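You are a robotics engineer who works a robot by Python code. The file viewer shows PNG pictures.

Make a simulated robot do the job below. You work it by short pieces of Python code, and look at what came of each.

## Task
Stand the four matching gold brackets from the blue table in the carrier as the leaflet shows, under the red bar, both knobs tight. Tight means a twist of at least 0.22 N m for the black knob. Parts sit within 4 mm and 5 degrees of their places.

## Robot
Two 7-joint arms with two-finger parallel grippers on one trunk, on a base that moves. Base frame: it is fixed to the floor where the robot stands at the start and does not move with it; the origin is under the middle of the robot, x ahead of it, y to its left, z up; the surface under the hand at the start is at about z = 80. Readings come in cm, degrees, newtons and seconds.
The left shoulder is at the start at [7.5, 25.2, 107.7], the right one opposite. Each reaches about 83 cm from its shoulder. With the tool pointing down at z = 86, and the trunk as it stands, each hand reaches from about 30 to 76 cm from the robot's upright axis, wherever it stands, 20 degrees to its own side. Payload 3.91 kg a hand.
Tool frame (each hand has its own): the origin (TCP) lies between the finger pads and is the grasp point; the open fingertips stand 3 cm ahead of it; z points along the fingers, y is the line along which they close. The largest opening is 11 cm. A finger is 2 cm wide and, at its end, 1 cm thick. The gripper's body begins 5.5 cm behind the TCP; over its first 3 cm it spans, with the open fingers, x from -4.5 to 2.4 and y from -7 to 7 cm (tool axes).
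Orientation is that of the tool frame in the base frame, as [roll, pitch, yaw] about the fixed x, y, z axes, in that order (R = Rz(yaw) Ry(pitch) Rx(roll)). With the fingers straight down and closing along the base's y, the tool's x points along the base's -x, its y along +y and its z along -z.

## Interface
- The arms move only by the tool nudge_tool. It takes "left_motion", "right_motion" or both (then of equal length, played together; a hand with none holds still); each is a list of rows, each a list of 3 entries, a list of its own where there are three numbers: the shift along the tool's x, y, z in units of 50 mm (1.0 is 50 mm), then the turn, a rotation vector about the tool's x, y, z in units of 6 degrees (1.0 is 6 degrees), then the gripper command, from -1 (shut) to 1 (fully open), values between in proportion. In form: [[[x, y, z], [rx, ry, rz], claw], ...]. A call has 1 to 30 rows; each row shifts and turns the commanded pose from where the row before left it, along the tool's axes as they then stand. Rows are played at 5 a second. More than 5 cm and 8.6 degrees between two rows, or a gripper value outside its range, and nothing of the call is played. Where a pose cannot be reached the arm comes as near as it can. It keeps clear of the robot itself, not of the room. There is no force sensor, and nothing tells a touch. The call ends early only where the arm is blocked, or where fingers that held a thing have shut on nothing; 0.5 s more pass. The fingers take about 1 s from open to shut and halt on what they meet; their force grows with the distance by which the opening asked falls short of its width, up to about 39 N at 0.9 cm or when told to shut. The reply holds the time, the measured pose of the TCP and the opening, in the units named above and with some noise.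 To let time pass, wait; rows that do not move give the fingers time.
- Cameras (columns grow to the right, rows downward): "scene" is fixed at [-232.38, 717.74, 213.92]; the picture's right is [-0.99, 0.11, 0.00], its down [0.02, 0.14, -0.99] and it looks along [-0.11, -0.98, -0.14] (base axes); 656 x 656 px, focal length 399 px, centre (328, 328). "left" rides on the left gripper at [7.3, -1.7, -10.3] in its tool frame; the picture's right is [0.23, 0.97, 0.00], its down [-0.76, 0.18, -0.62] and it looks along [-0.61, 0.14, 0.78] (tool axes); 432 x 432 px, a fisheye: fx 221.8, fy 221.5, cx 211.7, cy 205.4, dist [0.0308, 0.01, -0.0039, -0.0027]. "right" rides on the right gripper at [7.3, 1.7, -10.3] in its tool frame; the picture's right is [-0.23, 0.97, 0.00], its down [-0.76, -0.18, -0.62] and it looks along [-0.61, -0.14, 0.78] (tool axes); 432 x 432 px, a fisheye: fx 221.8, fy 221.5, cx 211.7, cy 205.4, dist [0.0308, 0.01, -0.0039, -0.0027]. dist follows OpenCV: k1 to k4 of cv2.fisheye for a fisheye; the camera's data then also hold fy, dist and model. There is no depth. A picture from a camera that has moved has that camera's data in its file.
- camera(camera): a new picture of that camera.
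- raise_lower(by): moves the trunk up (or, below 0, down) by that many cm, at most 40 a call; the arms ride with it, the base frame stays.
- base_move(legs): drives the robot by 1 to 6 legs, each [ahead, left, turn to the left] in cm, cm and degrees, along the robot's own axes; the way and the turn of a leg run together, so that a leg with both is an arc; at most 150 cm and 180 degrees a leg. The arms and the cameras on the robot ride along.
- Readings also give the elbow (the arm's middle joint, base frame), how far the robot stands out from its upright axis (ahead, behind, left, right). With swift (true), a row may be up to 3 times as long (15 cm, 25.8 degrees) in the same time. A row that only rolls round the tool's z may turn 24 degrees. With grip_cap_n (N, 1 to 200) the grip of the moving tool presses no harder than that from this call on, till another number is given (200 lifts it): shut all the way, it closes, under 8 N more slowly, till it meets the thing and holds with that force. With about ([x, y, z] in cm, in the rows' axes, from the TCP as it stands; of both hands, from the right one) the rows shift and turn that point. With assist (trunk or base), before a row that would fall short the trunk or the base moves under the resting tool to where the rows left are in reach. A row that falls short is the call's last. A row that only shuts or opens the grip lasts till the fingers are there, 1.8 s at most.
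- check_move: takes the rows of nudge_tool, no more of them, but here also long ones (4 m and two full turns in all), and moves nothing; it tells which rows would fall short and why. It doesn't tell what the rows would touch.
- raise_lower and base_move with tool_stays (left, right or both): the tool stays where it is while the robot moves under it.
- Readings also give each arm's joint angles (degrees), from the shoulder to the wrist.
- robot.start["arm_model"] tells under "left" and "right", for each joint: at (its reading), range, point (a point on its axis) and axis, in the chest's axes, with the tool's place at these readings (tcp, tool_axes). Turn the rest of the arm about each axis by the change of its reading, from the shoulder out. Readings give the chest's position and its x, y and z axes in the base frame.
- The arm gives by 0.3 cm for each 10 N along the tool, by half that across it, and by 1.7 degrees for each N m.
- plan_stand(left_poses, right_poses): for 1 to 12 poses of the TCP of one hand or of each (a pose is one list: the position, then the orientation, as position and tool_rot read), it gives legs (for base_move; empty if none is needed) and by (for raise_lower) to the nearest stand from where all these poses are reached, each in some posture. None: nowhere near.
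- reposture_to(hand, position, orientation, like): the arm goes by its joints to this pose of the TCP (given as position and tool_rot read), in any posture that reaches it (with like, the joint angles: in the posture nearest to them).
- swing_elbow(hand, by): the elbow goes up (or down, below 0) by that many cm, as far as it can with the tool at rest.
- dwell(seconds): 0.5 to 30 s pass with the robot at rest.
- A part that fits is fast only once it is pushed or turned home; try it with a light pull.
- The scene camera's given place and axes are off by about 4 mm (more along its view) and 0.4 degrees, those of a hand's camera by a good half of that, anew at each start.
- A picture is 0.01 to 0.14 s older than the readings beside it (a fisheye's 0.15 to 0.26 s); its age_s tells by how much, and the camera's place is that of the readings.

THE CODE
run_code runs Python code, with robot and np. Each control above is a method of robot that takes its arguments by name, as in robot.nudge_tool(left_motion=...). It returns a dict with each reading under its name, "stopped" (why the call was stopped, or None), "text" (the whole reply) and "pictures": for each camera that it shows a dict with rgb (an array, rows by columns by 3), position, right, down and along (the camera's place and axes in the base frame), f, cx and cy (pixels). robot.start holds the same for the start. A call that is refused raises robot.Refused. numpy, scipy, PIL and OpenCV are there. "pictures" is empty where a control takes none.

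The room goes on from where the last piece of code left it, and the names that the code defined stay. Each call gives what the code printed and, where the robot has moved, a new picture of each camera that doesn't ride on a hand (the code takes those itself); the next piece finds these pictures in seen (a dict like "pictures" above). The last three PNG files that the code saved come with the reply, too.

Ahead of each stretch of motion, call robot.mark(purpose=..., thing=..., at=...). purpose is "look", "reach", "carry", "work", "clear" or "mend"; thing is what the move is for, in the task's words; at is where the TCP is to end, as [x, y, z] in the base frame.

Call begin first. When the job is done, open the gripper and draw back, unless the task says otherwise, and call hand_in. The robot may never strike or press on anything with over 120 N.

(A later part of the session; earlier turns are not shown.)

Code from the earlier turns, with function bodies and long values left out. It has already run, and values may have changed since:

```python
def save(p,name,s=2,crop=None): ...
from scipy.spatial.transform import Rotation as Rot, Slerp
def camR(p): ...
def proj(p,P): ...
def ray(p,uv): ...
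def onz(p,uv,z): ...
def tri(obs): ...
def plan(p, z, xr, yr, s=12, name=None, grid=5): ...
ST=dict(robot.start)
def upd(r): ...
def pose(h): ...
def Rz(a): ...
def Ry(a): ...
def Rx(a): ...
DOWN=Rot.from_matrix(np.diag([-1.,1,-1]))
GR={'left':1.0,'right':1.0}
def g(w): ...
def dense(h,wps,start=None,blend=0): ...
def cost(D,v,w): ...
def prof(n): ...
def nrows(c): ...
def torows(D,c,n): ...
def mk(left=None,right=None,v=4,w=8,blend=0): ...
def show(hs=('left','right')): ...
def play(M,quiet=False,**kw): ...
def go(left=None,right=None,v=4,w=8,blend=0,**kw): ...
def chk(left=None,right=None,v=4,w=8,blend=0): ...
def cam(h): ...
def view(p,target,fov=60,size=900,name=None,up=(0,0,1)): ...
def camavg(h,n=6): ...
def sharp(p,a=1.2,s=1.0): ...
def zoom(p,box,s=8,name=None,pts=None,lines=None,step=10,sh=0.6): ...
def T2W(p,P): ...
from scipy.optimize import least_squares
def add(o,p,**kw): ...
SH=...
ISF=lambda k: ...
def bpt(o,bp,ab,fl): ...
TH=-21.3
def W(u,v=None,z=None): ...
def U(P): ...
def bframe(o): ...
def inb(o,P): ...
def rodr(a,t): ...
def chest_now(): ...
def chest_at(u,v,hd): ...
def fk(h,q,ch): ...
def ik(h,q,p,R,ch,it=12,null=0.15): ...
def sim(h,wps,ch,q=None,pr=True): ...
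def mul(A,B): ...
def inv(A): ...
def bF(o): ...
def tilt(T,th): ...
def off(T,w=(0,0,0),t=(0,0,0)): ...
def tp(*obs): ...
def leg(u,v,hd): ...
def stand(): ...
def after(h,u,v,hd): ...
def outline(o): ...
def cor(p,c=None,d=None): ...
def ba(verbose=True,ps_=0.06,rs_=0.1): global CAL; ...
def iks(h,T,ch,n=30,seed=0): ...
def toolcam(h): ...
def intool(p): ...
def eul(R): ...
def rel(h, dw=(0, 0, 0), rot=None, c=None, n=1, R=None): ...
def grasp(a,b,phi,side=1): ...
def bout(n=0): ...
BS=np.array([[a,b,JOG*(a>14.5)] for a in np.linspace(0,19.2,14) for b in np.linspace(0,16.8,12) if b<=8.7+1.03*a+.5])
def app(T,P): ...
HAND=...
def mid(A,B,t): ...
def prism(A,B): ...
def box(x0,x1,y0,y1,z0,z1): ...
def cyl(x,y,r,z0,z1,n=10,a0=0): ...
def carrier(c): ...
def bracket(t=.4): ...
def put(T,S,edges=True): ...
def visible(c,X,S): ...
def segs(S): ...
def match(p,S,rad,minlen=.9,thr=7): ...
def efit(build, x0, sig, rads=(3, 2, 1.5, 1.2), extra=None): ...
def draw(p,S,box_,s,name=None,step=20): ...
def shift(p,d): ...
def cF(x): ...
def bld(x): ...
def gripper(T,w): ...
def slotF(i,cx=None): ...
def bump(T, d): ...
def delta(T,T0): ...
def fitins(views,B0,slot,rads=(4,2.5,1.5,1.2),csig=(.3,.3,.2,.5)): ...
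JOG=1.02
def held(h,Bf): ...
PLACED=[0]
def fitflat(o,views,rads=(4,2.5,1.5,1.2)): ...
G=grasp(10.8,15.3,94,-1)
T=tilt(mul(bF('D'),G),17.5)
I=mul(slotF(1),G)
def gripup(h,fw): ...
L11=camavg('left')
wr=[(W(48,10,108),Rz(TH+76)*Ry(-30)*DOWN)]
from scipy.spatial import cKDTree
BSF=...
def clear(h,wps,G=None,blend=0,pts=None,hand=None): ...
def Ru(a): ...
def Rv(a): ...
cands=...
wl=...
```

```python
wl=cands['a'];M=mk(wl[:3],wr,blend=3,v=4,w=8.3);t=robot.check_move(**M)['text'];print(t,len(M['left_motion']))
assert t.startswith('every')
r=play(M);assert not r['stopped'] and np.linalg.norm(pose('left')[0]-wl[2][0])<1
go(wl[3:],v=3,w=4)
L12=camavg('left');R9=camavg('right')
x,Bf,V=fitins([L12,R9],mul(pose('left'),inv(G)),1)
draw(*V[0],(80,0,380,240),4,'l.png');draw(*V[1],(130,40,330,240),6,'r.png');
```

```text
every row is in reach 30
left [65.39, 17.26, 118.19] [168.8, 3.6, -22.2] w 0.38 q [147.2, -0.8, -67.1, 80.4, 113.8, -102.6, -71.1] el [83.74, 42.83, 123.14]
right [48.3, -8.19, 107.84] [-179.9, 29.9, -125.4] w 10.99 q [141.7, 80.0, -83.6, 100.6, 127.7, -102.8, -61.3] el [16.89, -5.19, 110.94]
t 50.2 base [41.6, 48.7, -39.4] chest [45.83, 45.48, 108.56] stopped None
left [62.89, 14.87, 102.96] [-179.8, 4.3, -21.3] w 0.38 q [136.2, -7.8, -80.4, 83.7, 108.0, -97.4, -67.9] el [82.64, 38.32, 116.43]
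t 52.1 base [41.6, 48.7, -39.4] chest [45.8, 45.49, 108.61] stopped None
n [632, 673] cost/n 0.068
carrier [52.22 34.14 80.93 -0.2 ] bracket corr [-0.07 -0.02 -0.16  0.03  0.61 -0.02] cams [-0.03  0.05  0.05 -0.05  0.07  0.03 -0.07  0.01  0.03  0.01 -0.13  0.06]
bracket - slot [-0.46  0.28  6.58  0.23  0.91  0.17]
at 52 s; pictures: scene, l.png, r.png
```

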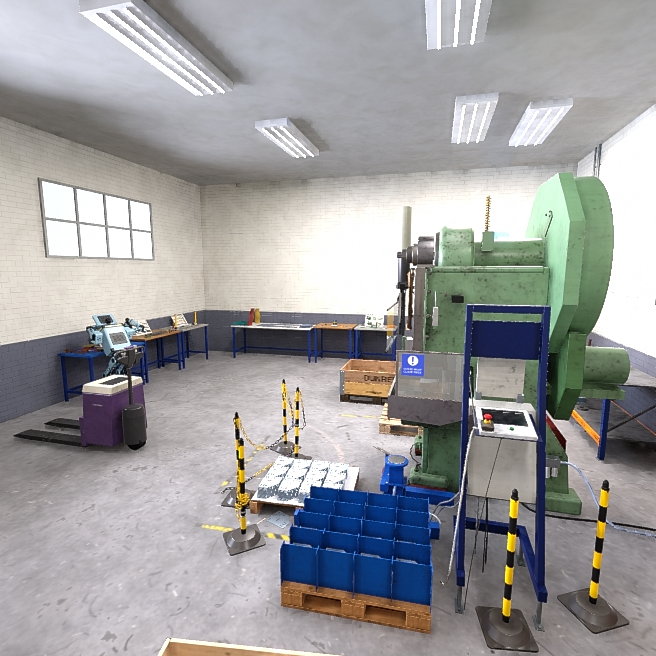

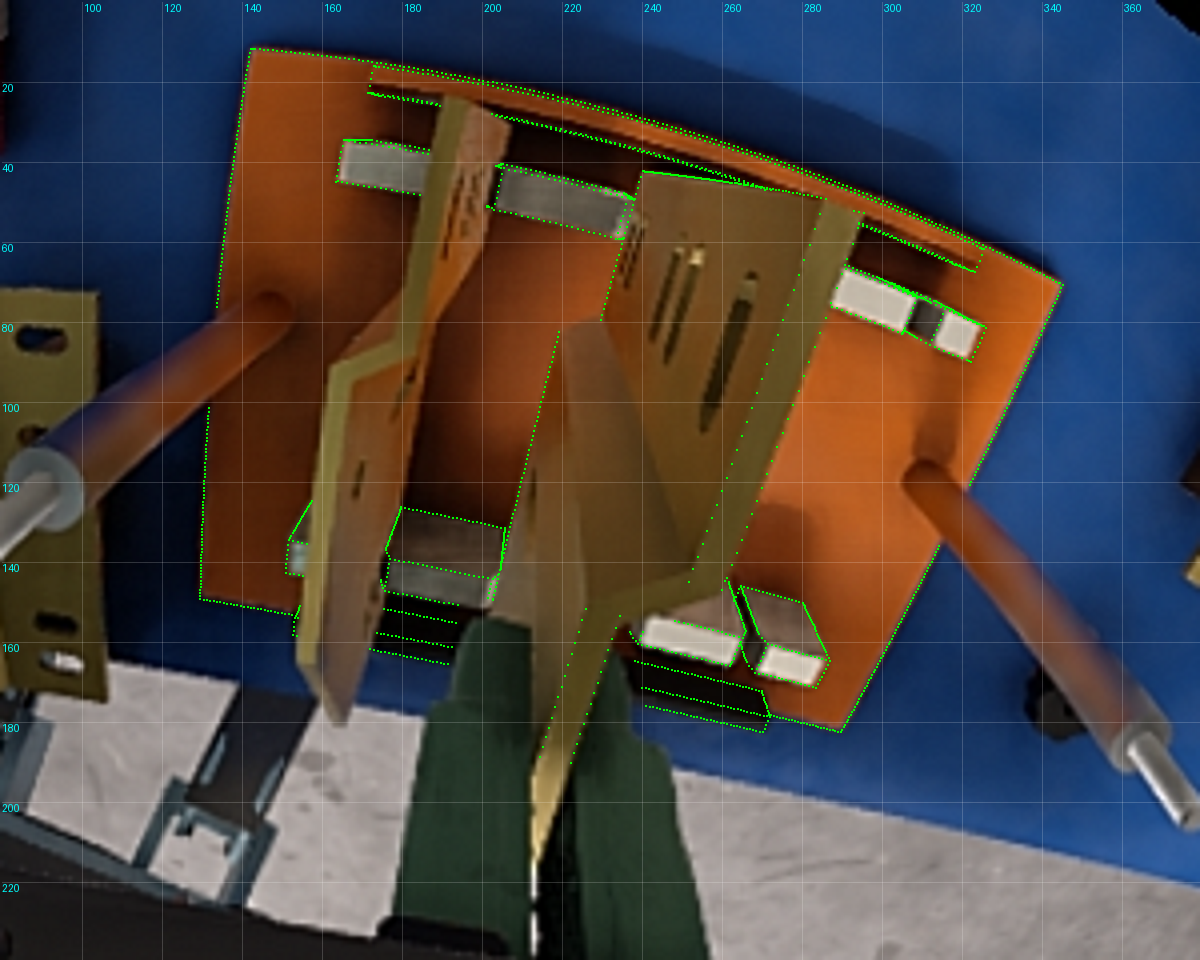

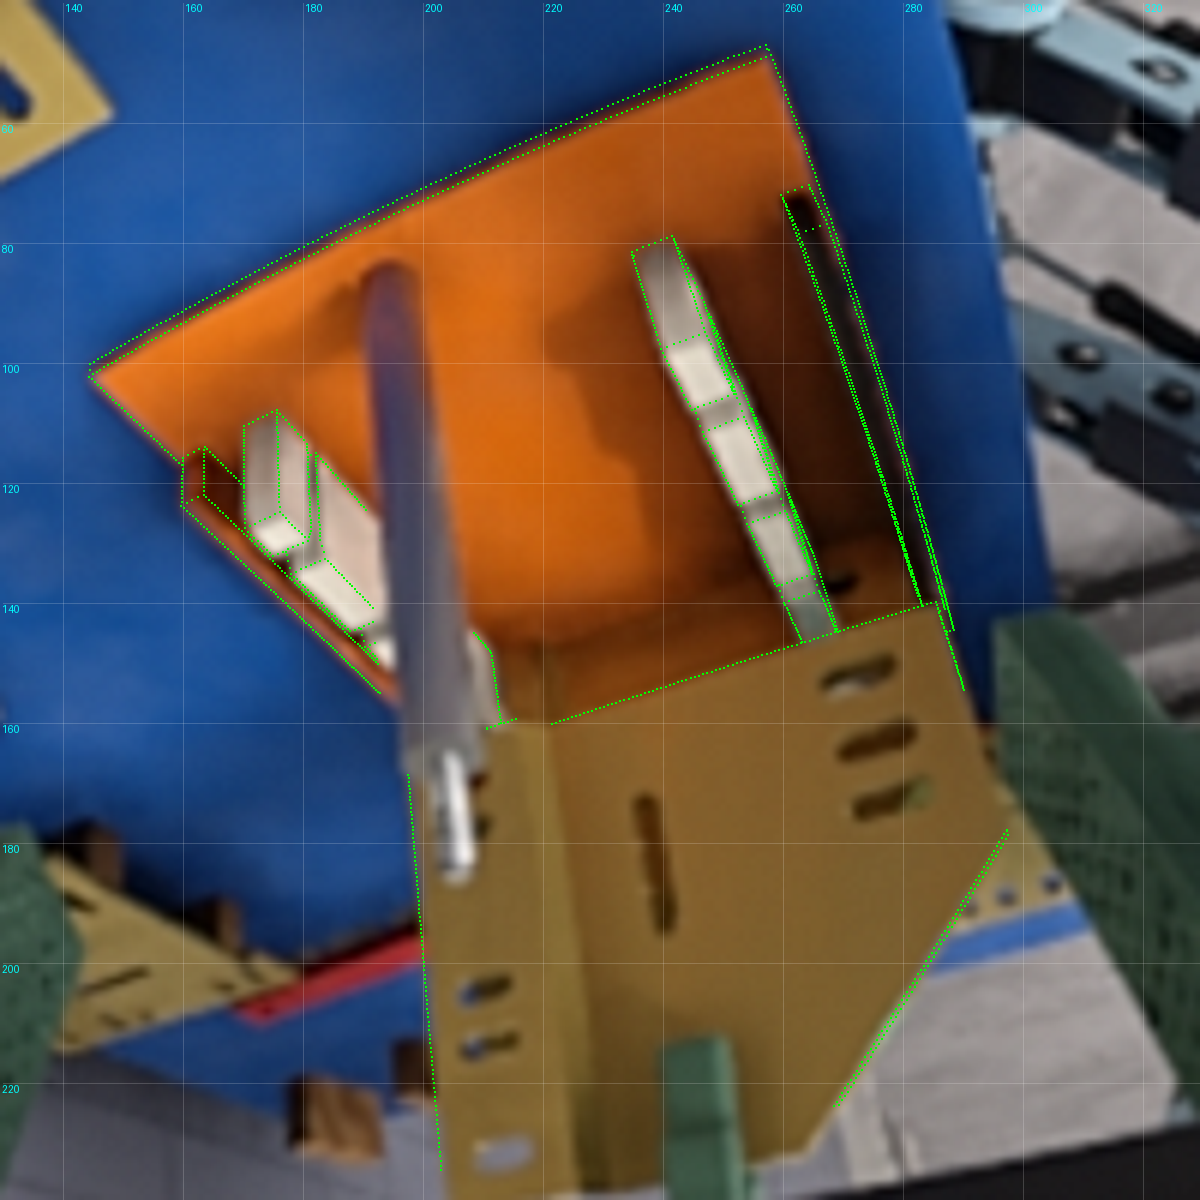

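```python
CX=x[:4].copy();G=held('left',Bf);I=mul(slotF(1),G)
chk([off(I,(0,0,5.4)),I],v=.8,w=1.5)
go([off(I,(0,0,5.4)),off(I,(0,0,2.9))],v=.8,w=1.5)
L13=camavg('left');R10=camavg('right')
x,Bf,V=fitins([L13,R10],mul(pose('left'),inv(G)),1)
d=delta(Bf,slotF(1,x))
if abs(d[0])<.3 and abs(d[1])<.2 and d[2]<3.4:
    G=held('left',Bf);p0=pose('left')[0]
    play({'left_motion':rel('left',(-d[0]*.7,0,-.5))+rel('left',(0,0,.5-d[2]-.05),n=4)});print(U(pose('left')[0]-p0))
    L14=camavg('left');R11=camavg('right')
    x,Bf,V=fitins([L14,R11],mul(pose('left'),inv(G)),1)
draw(*V[0],(80,0,380,240),4,'l.png');draw(*V[1],(130,40,330,240),6,'r.png');
```

```text
every row is in reach
left [63.1, 14.65, 99.49] [179.8, 3.6, -21.4] w 0.38 q [132.9, -7.3, -83.0, 86.1, 104.4, -94.7, -67.3] el [83.41, 38.48, 114.59]
t 53.6 base [41.6, 48.7, -39.4] chest [45.81, 45.49, 108.6] stopped None
n [576, 669] cost/n 0.064
carrier [52.22 34.11 80.93 -0.19] bracket corr [-0.07 -0.01 -0.22  0.23  0.16 -0.05] cams [ 0.01  0.06  0.03 -0.13  0.08 -0.05 -0.05  0.01  0.05  0.01 -0.16  0.06]
bracket - slot [-0.07  0.07  2.87  0.06  0.37  0.03]
left [63.23, 14.5, 96.53] [-179.7, 3.1, -21.5] w 0.38 q [131.0, -7.3, -86.0, 87.2, 102.5, -92.2, -67.0] el [83.23, 38.18, 113.19]
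t 55.1 base [41.6, 48.7, -39.4] chest [45.81, 45.49, 108.61] stopped None
[ 0.18 -0.09 -2.96]
n [547, 667] cost/n 0.069
carrier [52.21 34.12 80.92 -0.3 ] bracket corr [-0.14  0.01  0.18 -0.35 -0.07  0.18] cams [-0.01  0.09  0.03 -0.14  0.07  0.05 -0.08 -0.01  0.06 -0.01 -0.12  0.11]
bracket - slot [ 0.1   0.11  0.1   0.2  -0.2   0.2 ]
at 55 s; pictures: scene, l.png, r.png
```

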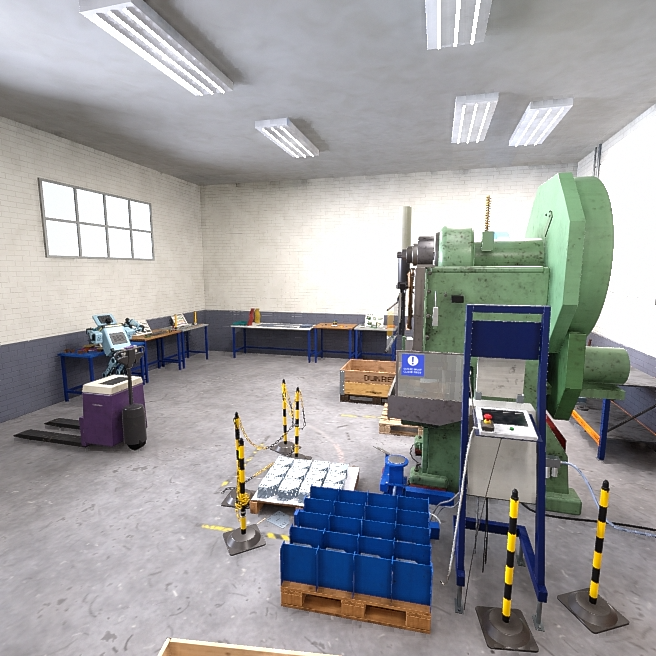

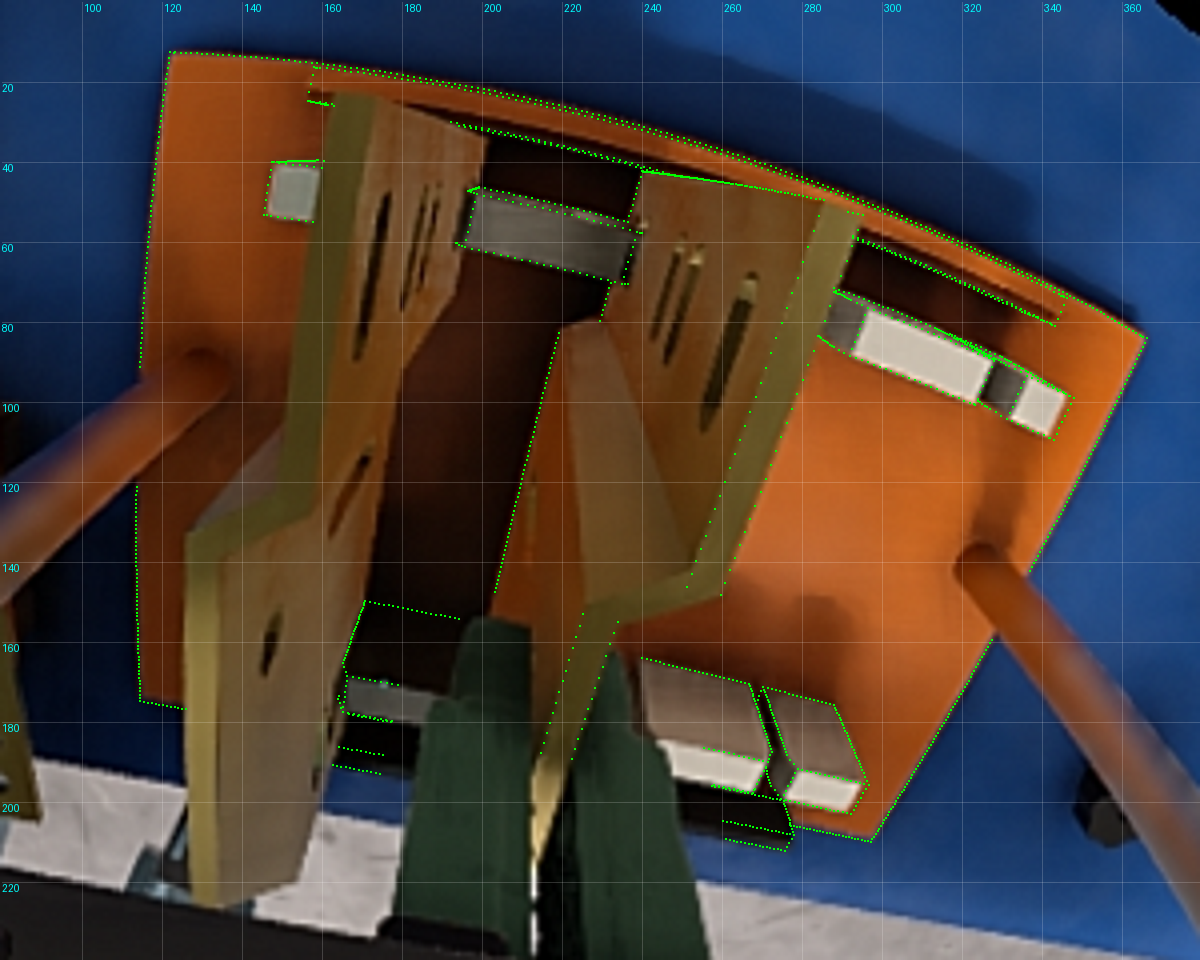

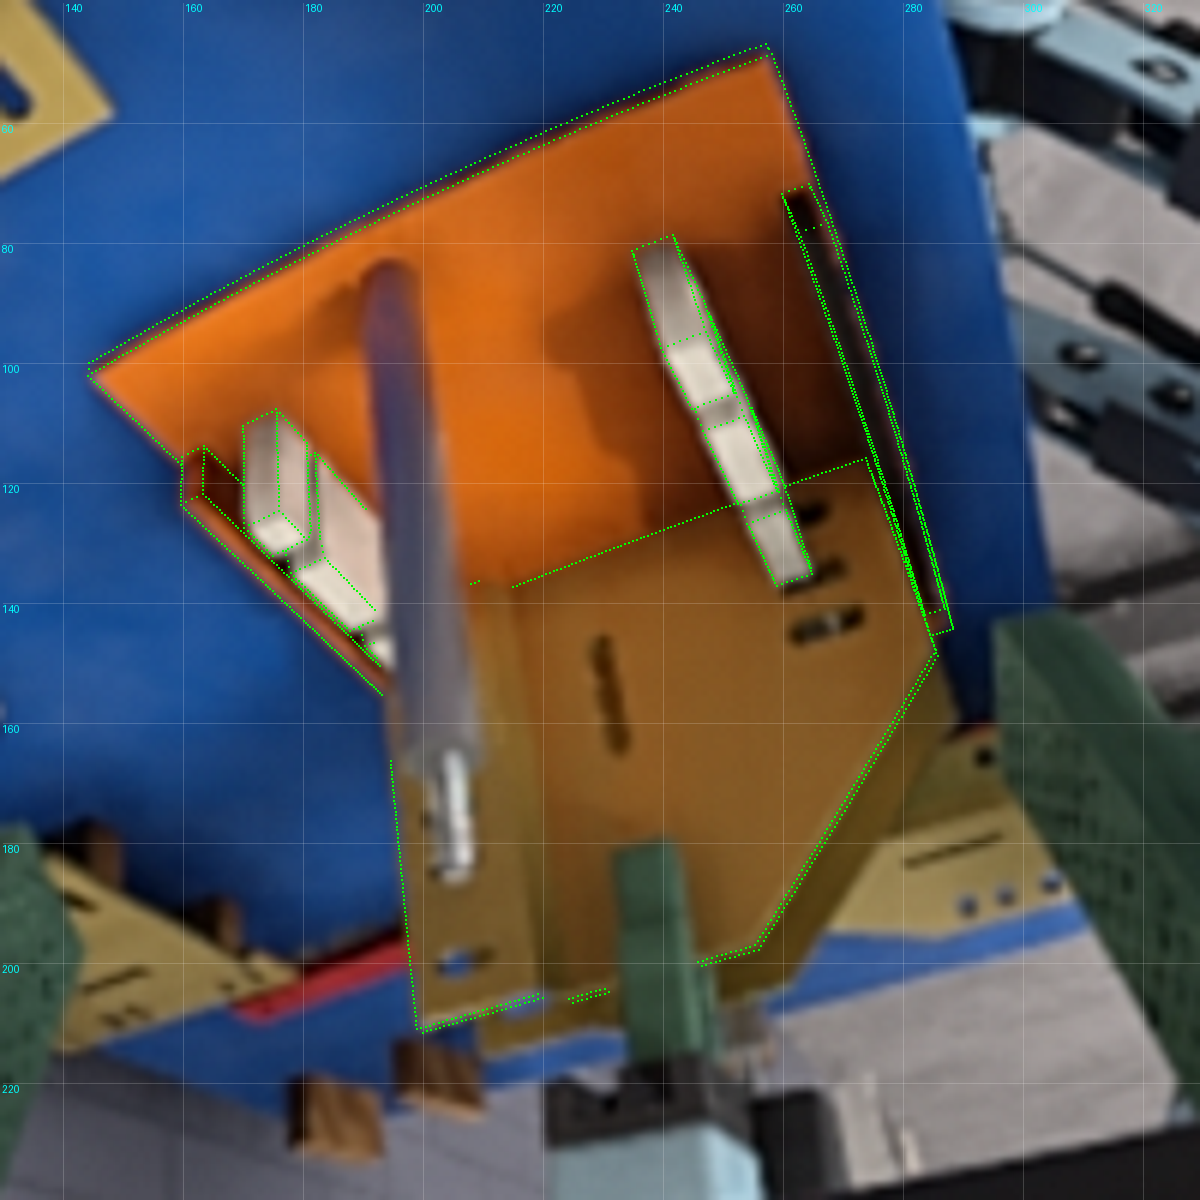

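```python
PLACED=[0,1];ch=chest_now()
GE=grasp(11.1,1.5,240,1);TE=tilt(mul(bF('E'),GE),19);TE[0][2]+=.3
print(U(TE[0]),U(TE[1].apply([1,0,0])),U(TE[1].apply([0,0,1])))
T0=pose('left');zh=U(TE[1].apply([0,0,1]));zh[2]=0;zh/=np.linalg.norm(zh)
preE=off(TE,-6.5*zh+(0,0,.4))
wE=[off(T0,(0,0,9)),(W(64,46,106),mid(T0[1],TE[1],.35),g(4)),(*off(preE,(0,.5,7)),g(5)),preE]
qE=sim('left',wE+[TE,off(TE,(0,0,9.5))],ch);clear('left',wE+[TE],None,3)
GR_=grasp(10.7,15.3,82,1);I=mul(slotF(2),GR_)
LE=off(TE,(0,0,9.5))
def Ax(a,d): return Rot.from_rotvec(np.array(a,float)*np.radians(d))
for c,yaw,rl,pt in [((62,42,116),-80,0,0),((62,42,116),-80,30,0),((62,42,116),-80,-30,0),((62,42,116),-80,0,15),((62,42,116),-90,-30,10),((62,42,116),-90,30,10)]:
    Rb=Rz(yaw)*bF('E')[1]*Ax((1,0,0),pt)*Ax((0,1,0),rl);Hb=(W(c)-Rb.apply([11,8.4,0]),Rb)
    HL=mul(Hb,GE);HR=mul(Hb,GR_);print(c,yaw,rl,pt,U(HL[1].apply([0,0,1])),U(HR[1].apply([0,0,1])),U(Rb.apply([1,0,0])))
    sim('left',[(W(70,54,108),mid(TE[1],HL[1],.3)),HL],ch,qE);sim('right',[off(HR,t=(0,0,-7)),HR,off(I,(0,0,22)),I],ch)
```

```text
[79.38 46.73 86.06] [ 0.5   0.87 -0.  ] [ 0.82 -0.47 -0.33]
l q [140.  -8. -80.  81. 111. -99. -70.] err 0.0/0.0 elbow [ 62.  66. 119.] wrist [ 55.  36. 124.] minz 113
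l q [140.  21. -82. 110.  92. -83. -52.] err 0.0/0.0 elbow [ 67.  82. 118.] wrist [ 59.  52. 123.] minz 118
l q [114.  33. -98. 128.   6. -83.   3.] err 0.0/0.0 elbow [ 68.  88. 103.] wrist [ 58.  59. 100.] minz 103
l q [ 105.   31. -102.  123.   -5.  -80.    6.] err 0.0/0.0 elbow [67. 88. 99.] wrist [58. 59. 93.] minz 99
l q [106.  28. -99. 109.  -2. -70.   5.] err 0.0/0.0 elbow [68. 86. 99.] wrist [64. 56. 92.] minz 99
l q [115.  29. -93. 115.  11. -74.  -2.] err 0.0/0.0 elbow [ 68.  86. 104.] wrist [ 64.  56. 102.] minz 99
{'hand': {'postL': 3.9, 'postR': 8.0, 'leaf': 13.5, 'placed': 0.3, 'zmin': 81.3, 'umax': 81.6}}
(62, 42, 116) -80 0 0 [-0.34 -0.94 -0.  ] [-0.04  1.   -0.  ] [0.98 0.17 0.  ]
l q [126.  53. -84. 140.  30. -53. -13.] err 0.0/0.0 elbow [ 64.  99. 110.] wrist [ 59.  69. 112.] minz 104
l q [ 158.   45. -117.  122.   47.   27.  -29.] err 0.0/0.0 elbow [ 62.  97. 121.] wrist [ 67.  67. 116.] minz 110
r q [107.  48. -53.  85. 162. -79.  26.] err 0.0/0.0 elbow [ 36.   5. 103.] wrist [ 64.   9. 116.] minz 103
r q [102.  42. -47.  94. 154. -70.  33.] err 0.0/0.0 elbow [ 38.   7. 101.] wrist [ 64.  16. 116.] minz 101
r q [ 150.   40.  -70.  108.  119. -113.   60.] err 0.0/0.0 elbow [ 37.   9. 122.] wrist [ 51.  32. 137.] minz 100
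r q [132.  49. -87. 132.  96. -91.  65.] err 0.0/0.0 elbow [ 35.   5. 112.] wrist [ 51.  32. 115.] minz 112
(62, 42, 116) -80 30 0 [-0.28 -0.93 -0.25] [-0.05  1.    0.07] [0.85 0.15 0.5 ]
l q [129.  52. -87. 140.  29. -55. -20.] err 0.0/0.0 elbow [ 64.  99. 111.] wrist [ 59.  69. 113.] minz 104
l q [ 128.   46.  -73.  120.  126.  -33. -137.] err 0.0/0.0 elbow [ 66.  96. 111.] wrist [ 66.  66. 121.] minz 111
r q [103.  46. -49.  85. 163. -80.  -5.] err 0.0/0.0 elbow [ 36.   6. 102.] wrist [ 64.   9. 114.] minz 102
r q [ 97.  38. -41.  94. 152. -71.   4.] err 0.0/0.0 elbow [39.  8. 98.] wrist [ 64.  16. 114.] minz 98
r q [ 150.   40.  -70.  108.  119. -113.   60.] err 0.0/0.0 elbow [ 37.   9. 122.] wrist [ 51.  32. 137.] minz 98
r q [132.  49. -87. 132.  96. -90.  65.] err 0.0/0.0 elbow [ 35.   5. 112.] wrist [ 51.  32. 115.] minz 112
(62, 42, 116) -80 -30 0 [-0.28 -0.93  0.25] [-0.05  1.   -0.07] [ 0.85  0.15 -0.5 ]
l q [123.  53. -80. 140.  30. -53.  -6.] err 0.0/0.0 elbow [ 64.  99. 109.] wrist [ 59.  69. 112.] minz 104
l q [121.  49. -83. 126.  41.  15.  -9.] err 0.0/0.0 elbow [ 66.  97. 108.] wrist [ 66.  66. 111.] minz 107
r q [113.  48. -58.  83. 162. -82.  55.] err 0.0/0.0 elbow [ 36.   5. 106.] wrist [ 64.   9. 118.] minz 106
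r q [106.  42. -49.  93. 153. -72.  63.] err 0.0/0.0 elbow [ 38.   7. 102.] wrist [ 64.  16. 117.] minz 102
r q [ 149.   39.  -69.  108.  118. -114.   61.] err 0.0/0.0 elbow [ 37.   9. 121.] wrist [ 51.  32. 137.] minz 102
r q [132.  49. -86. 132.  96. -91.  65.] err 0.0/0.0 elbow [ 35.   5. 112.] wrist [ 51.  32. 115.] minz 112
(62, 42, 116) -80 0 15 [-0.35 -0.91 -0.22] [-0.03  0.97  0.26] [0.98 0.17 0.  ]
l q [128.  52. -83. 138.  39. -55. -17.] err 0.0/0.0 elbow [ 64.  99. 111.] wrist [ 60.  69. 114.] minz 104
l q [ 123.   43.  -65.  117.  130.  -39. -107.] err 0.0/0.0 elbow [ 67.  94. 110.] wrist [ 68.  66. 122.] minz 110
r q [ 86.  41. -34.  89. 160. -76.  27.] err 0.0/0.0 elbow [36.  8. 95.] wrist [ 64.  10. 107.] minz 95
r q [ 84.  33. -30.  98. 150. -67.  35.] err 0.0/0.0 elbow [38. 11. 92.] wrist [ 63.  17. 109.] minz 92
r q [ 148.   39.  -67.  108.  118. -114.   61.] err 0.0/0.0 elbow [ 37.   9. 121.] wrist [ 51.  32. 137.] minz 92
r q [132.  49. -86. 132.  96. -91.  65.] err 0.0/0.0 elbow [ 35.   5. 112.] wrist [ 51.  32. 115.] minz 112
(62, 42, 116) -90 -30 10 [-0.43 -0.9   0.1 ] [0.12 0.99 0.1 ] [ 0.87  0.09 -0.49]
l q [125.  54. -81. 138.  40. -50. -11.] err 0.0/0.0 elbow [ 64. 100. 109.] wrist [ 60.  69. 114.] minz 104
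l q [ 101.   39.  -51.  116.  138.  -36. -102.] err 0.0/0.0 elbow [ 66.  92. 100.] wrist [ 70.  66. 115.] minz 100
r q [ 92.  54. -41.  99. 160. -66.  57.] err 0.0/0.0 elbow [31.  4. 99.] wrist [ 59.  10. 112.] minz 99
r q [ 90.  44. -36. 106. 148. -58.  67.] err 0.0/0.0 elbow [35.  7. 97.] wrist [ 59.  16. 113.] minz 97
r q [ 149.   39.  -68.  108.  118. -114.   61.] err 0.0/0.0 elbow [ 37.   9. 121.] wrist [ 51.  32. 137.] minz 96
r q [132.  49. -86. 132.  96. -91.  65.] err 0.0/0.0 elbow [ 35.   5. 112.] wrist [ 51.  32. 115.] minz 112
(62, 42, 116) -90 30 10 [-0.43 -0.81 -0.4 ] [0.12 0.96 0.24] [ 0.87 -0.09  0.49]
l q [131.  54. -87. 138.  36. -50. -25.] err 0.0/0.0 elbow [ 64. 100. 111.] wrist [ 60.  69. 113.] minz 104
l q [ 126.   39.  -66.  107.  135.  -55. -143.] err 0.0/0.0 elbow [ 67.  92. 111.] wrist [ 70.  64. 125.] minz 111
r q [ 83.  50. -33. 100. 161. -64.  -5.] err 0.0/0.0 elbow [31.  5. 95.] wrist [ 59.  10. 108.] minz 95
r q [ 82.  39. -30. 106. 148. -56.   6.] err 0.0/0.0 elbow [35.  9. 93.] wrist [ 60.  17. 110.] minz 93
r q [ 149.   39.  -68.  108.  118. -114.   61.] err 0.0/0.0 elbow [ 37.   9. 121.] wrist [ 51.  32. 137.] minz 92
r q [132.  49. -86. 132.  96. -91.  65.] err 0.0/0.0 elbow [ 35.   5. 112.] wrist [ 51.  32. 115.] minz 112
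at 55 s; pictures: none, as the robot has not moved
```

```python
GE=grasp(11.3,1.3,235,1);TE=tilt(mul(bF('E'),GE),20);TE[0][2]+=.3
zh=U(TE[1].apply([0,0,1]));zh[2]=0;zh/=np.linalg.norm(zh)
preE=off(tilt(TE,2),-6.2*zh+(0,0,.6))
GR['left']=g(2.4)
wE=[off(T0,(0,0,9)),(W(66,46,105),mid(T0[1],TE[1],.4),g(4)),(*off(preE,(0,.5,7)),g(5)),preE]
clear('left',wE,None,3);M=mk(wE,blend=3);M['left_motion']=rel('left',c=g(2.4))+M['left_motion'];t=robot.check_move(**M)['text'];print(t,len(M['left_motion']));assert t.startswith('every')
robot.mark(purpose='clear',thing='second gold bracket',at=off(T0,(0,0,7))[0].tolist())
play({'left_motion':rel('left',c=g(2.4))+rel('left',(0,0,1.5))+rel('left',(0,0,5.5),n=2)},quiet=True)
robot.mark(purpose='reach',thing='third gold bracket',at=TE[0].tolist())
go([(W(58,39,106),mid(T0[1],TE[1],.12))]+wE[1:],blend=3)
L15=camavg('left');print(U(pose('left')[0]),U(preE[0]));R12=camavg('right')
draw(L15,put(bF('E'),bracket()),(20,0,400,280),3,'l.png');zoom(R12,(0,0,432,280),3,'r.png',step=0);
```

```text
{'hand': {'postL': 3.9, 'postR': 8.0, 'leaf': 17.3, 'placed': 0.3, 'zmin': 82.4, 'umax': 76.4}}
every row is in reach 17
left [87.51, 19.98, 86.56] [112.0, 0.2, 33.8] w 4.91 q [102.2, 35.7, -96.5, 123.5, -1.5, -71.8, -0.7] el [95.0, 60.05, 97.74]
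t 59.8 base [41.6, 48.7, -39.4] chest [45.89, 45.56, 108.74] stopped None
[74.27 50.4  86.56] [74.1  50.48 86.66]
at 60 s; pictures: scene, l.png, r.png
```

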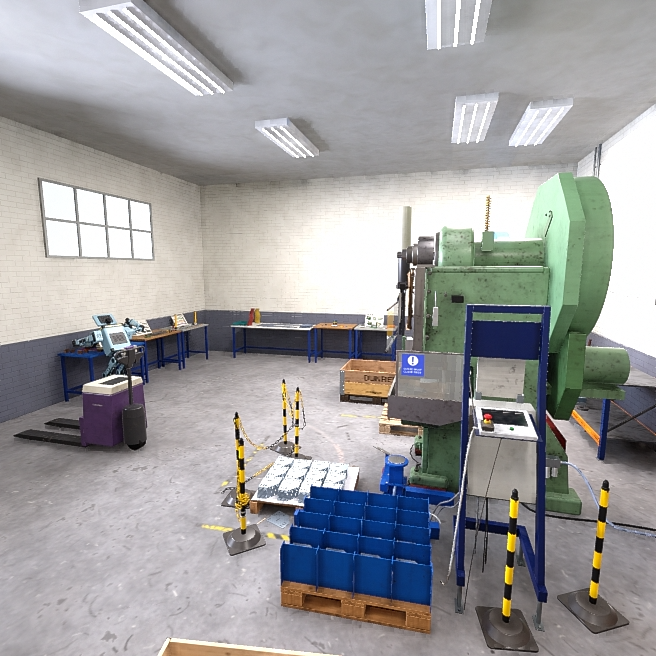

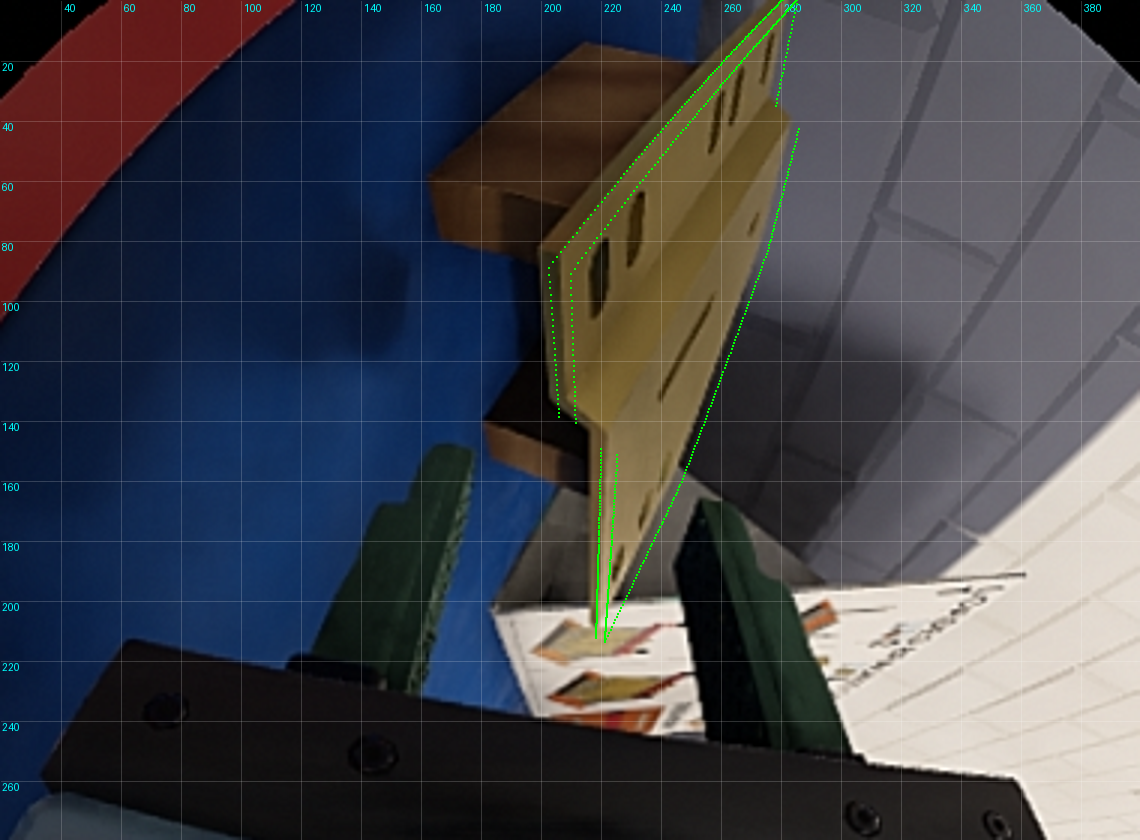

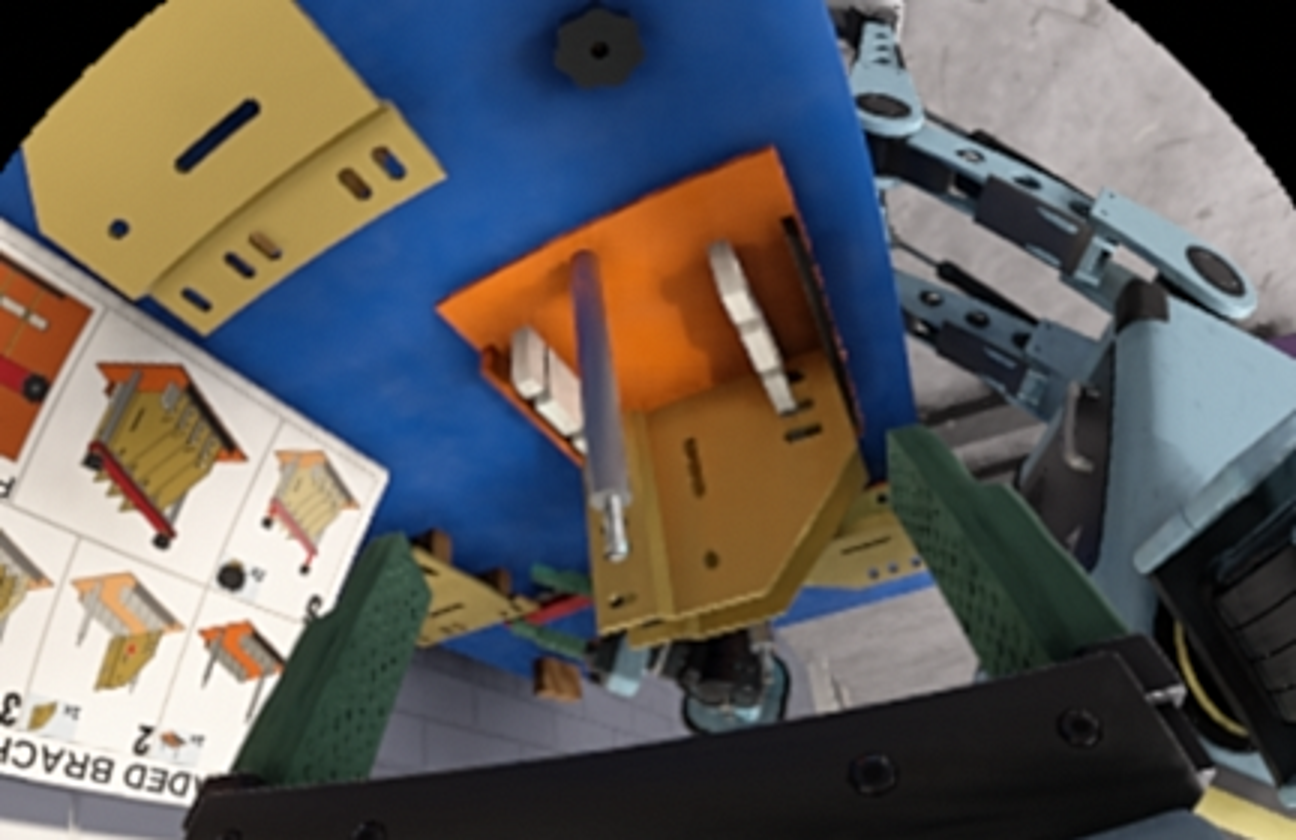

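```python
def fitB(B0,views,sig=(.5,.5,.4,.1,.1,.7),rads=(8,5,3,2,1.3),cs=1e-3):
    hands=[s for h in('left','right') for s in gripper(pose(h),ST[h+'_grip_width'])]
    def bld(x):
        S=put(bump(B0,x[:6]),bracket())+hands;return [(shift(p,x[6+6*i:12+6*i]),S) for i,p in enumerate(views)]
    x,sd=efit(bld,np.zeros(6+6*len(views)),list(sig)+[cs]*6*len(views),rads);print('corr',x[:6],'sd',sd[:6]);return bump(B0,x[:6]),bld(x)
print(L15['pose'][1].inv().apply(L15['position']-L15['pose'][0]))
BE,V=fitB(bF('E'),[L15]);draw(*V[0],(20,0,400,280),3,'l0.png')
print([app(inv(BE),onz(L15,uv,80.35))[:2] for uv in[(181,140),(183.5,153),(162,58),(166,79)]])
TE=tilt(mul(BE,GE),20);TE[0][2]+=.3;print(U(TE[0]))
assert np.abs(delta(BE,bF('E'))[:3]).max()<.7
go([(TE[0],TE[1],g(3.8))],v=2);print(U(pose('left')[0]))
assert np.linalg.norm(pose('left')[0]-TE[0])<.5 and not ST['stopped']
robot.mark(purpose='carry',thing='third gold bracket',at=W(61,49,116).tolist())
play({'left_motion':gripup('left',(-.5,1,0))})
L16=camavg('left');draw(L16,put(mul(pose('left'),inv(GE)),bracket())+gripper(pose('left'),.4),(20,0,400,280),3,'l.png');
```

```text
[  7.39  -1.61 -10.36]
n [179] cost/n 0.060
corr [ 0.56 -0.9  -0.54  0.09 -0.03 -0.12] sd [0.08 0.08 0.04 0.09 0.09 0.23]
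[array([10.05,  1.91]), array([7.82, 1.82]), array([19.4 ,  1.85]), array([17.65,  1.79])]
[79.74 46.03 85.53]
Traceback (most recent call last):
  File "code39", line 10, in <module>
    assert np.abs(delta(BE,bF('E'))[:3]).max()<.7
           ^^^^^^^^^^^^^^^^^^^^^^^^^^^^^^^^^^^^^^
AssertionError
at 60 s; pictures: l0.png
```

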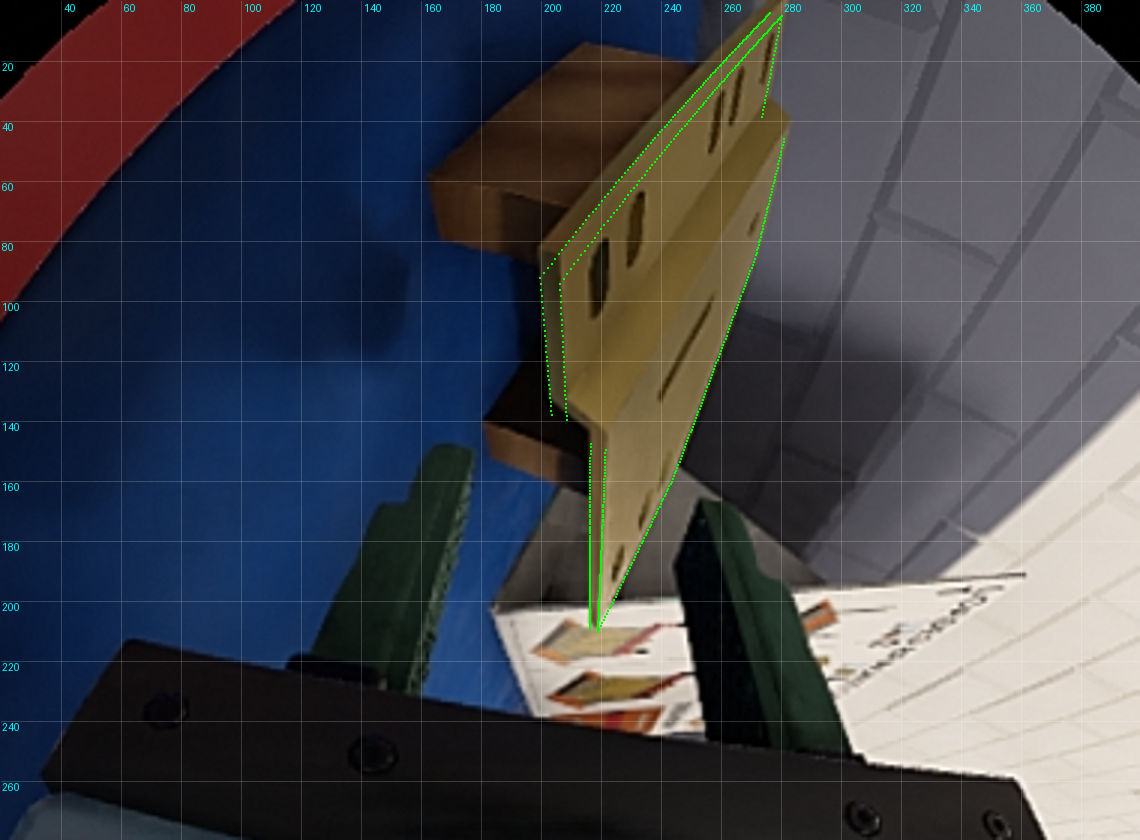

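```python
def fitpts(B0,obs,sig=(.5,.5,.3,.1,.1,.5)):
    def res(x):
        B=bump(B0,x);return np.r_[np.concatenate([(proj(p,app(B,[*SH[k[:2]],JOG*ISF(k[:2])+.4*(len(k)>2)]))-uv)/.7 for p,k,uv in obs]),x/np.array(sig)]
    s=least_squares(res,np.zeros(6));print('corr',s.x,'res',(s.fun[:-6]*.7).round(1));return bump(B0,s.x)
BE=fitpts(bF('E'),[(L15,k,uv) for k,uv in dict(P3=(206,84),P3b=(199,81.5),P2=(209,133),P1=(222,141.5),P0=(219.5,209),P6=(283,39),P5=(276,32),f1=(219.3,92.3),f2=(231.5,76),sl=(248,115.5)).items()])
BE,V=fitB(BE,[L15],rads=(2,1.3),sig=(.1,.1,.1,.1,.1,.3));draw(*V[0],(20,0,400,280),3,'l0.png')
print(delta(BE,bF('E')),[app(inv(BE),onz(L15,uv,BE[0][2]-5.65))[:2] for uv in[(181,140),(183.5,153),(162,58),(166,79)]])
TE=tilt(mul(BE,GE),20);TE[0][2]+=.3;print(U(TE[0]))
assert np.abs(delta(BE,bF('E'))[:3]).max()<.7
go([(TE[0],TE[1],g(3.8))],v=2);print(U(pose('left')[0]))
assert np.linalg.norm(pose('left')[0]-TE[0])<.5 and not ST['stopped']
robot.mark(purpose='carry',thing='third gold bracket',at=W(61,49,116).tolist())
play({'left_motion':gripup('left',(-.5,1,0))})
L16=camavg('left');draw(L16,put(mul(pose('left'),inv(GE)),bracket())+gripper(pose('left'),.4),(20,0,400,280),3,'l.png');
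```

```text
corr [ 0.54 -0.08 -0.48 -0.01 -0.03  0.11] res [-0.1 -0.6  0.1  0.  -0.5  0.1  0.1  2.  -0.  -0.6 -0.2  0.6 -0.9  0.3  0.7 -0.5 -0.2 -0.1  0.9 -1.2]
n [211] cost/n 0.030
corr [-0.08 -0.01 -0.01  0.09 -0.08 -0.2 ] sd [0.05 0.05 0.02 0.07 0.07 0.17]
[ 0.47 -0.09 -0.49  0.08 -0.1  -0.09] [array([8.14, 2.64]), array([5.77, 2.54]), array([18.08,  2.59]), array([16.21,  2.51])]
[79.65 46.84 85.58]
left [91.12, 14.64, 85.44] [110.0, 0.3, 33.5] w 3.98 q [103.0, 30.5, -95.8, 109.5, -2.0, -62.5, -0.3] el [93.95, 57.34, 97.67]
t 61.1 base [41.6, 48.7, -39.4] chest [45.8, 45.52, 108.61] stopped None
[79.58 46.74 85.44]
left [90.95, 15.69, 94.97] [110.9, 0.3, 33.5] w 0.4 q [113.1, 33.4, -91.5, 117.7, 12.8, -67.8, -6.1] el [95.7, 57.67, 103.31]
t 63.6 base [41.61, 48.7, -39.4] chest [45.85, 45.37, 108.73] stopped None
at 64 s; pictures: scene, l0.png, l.png
```

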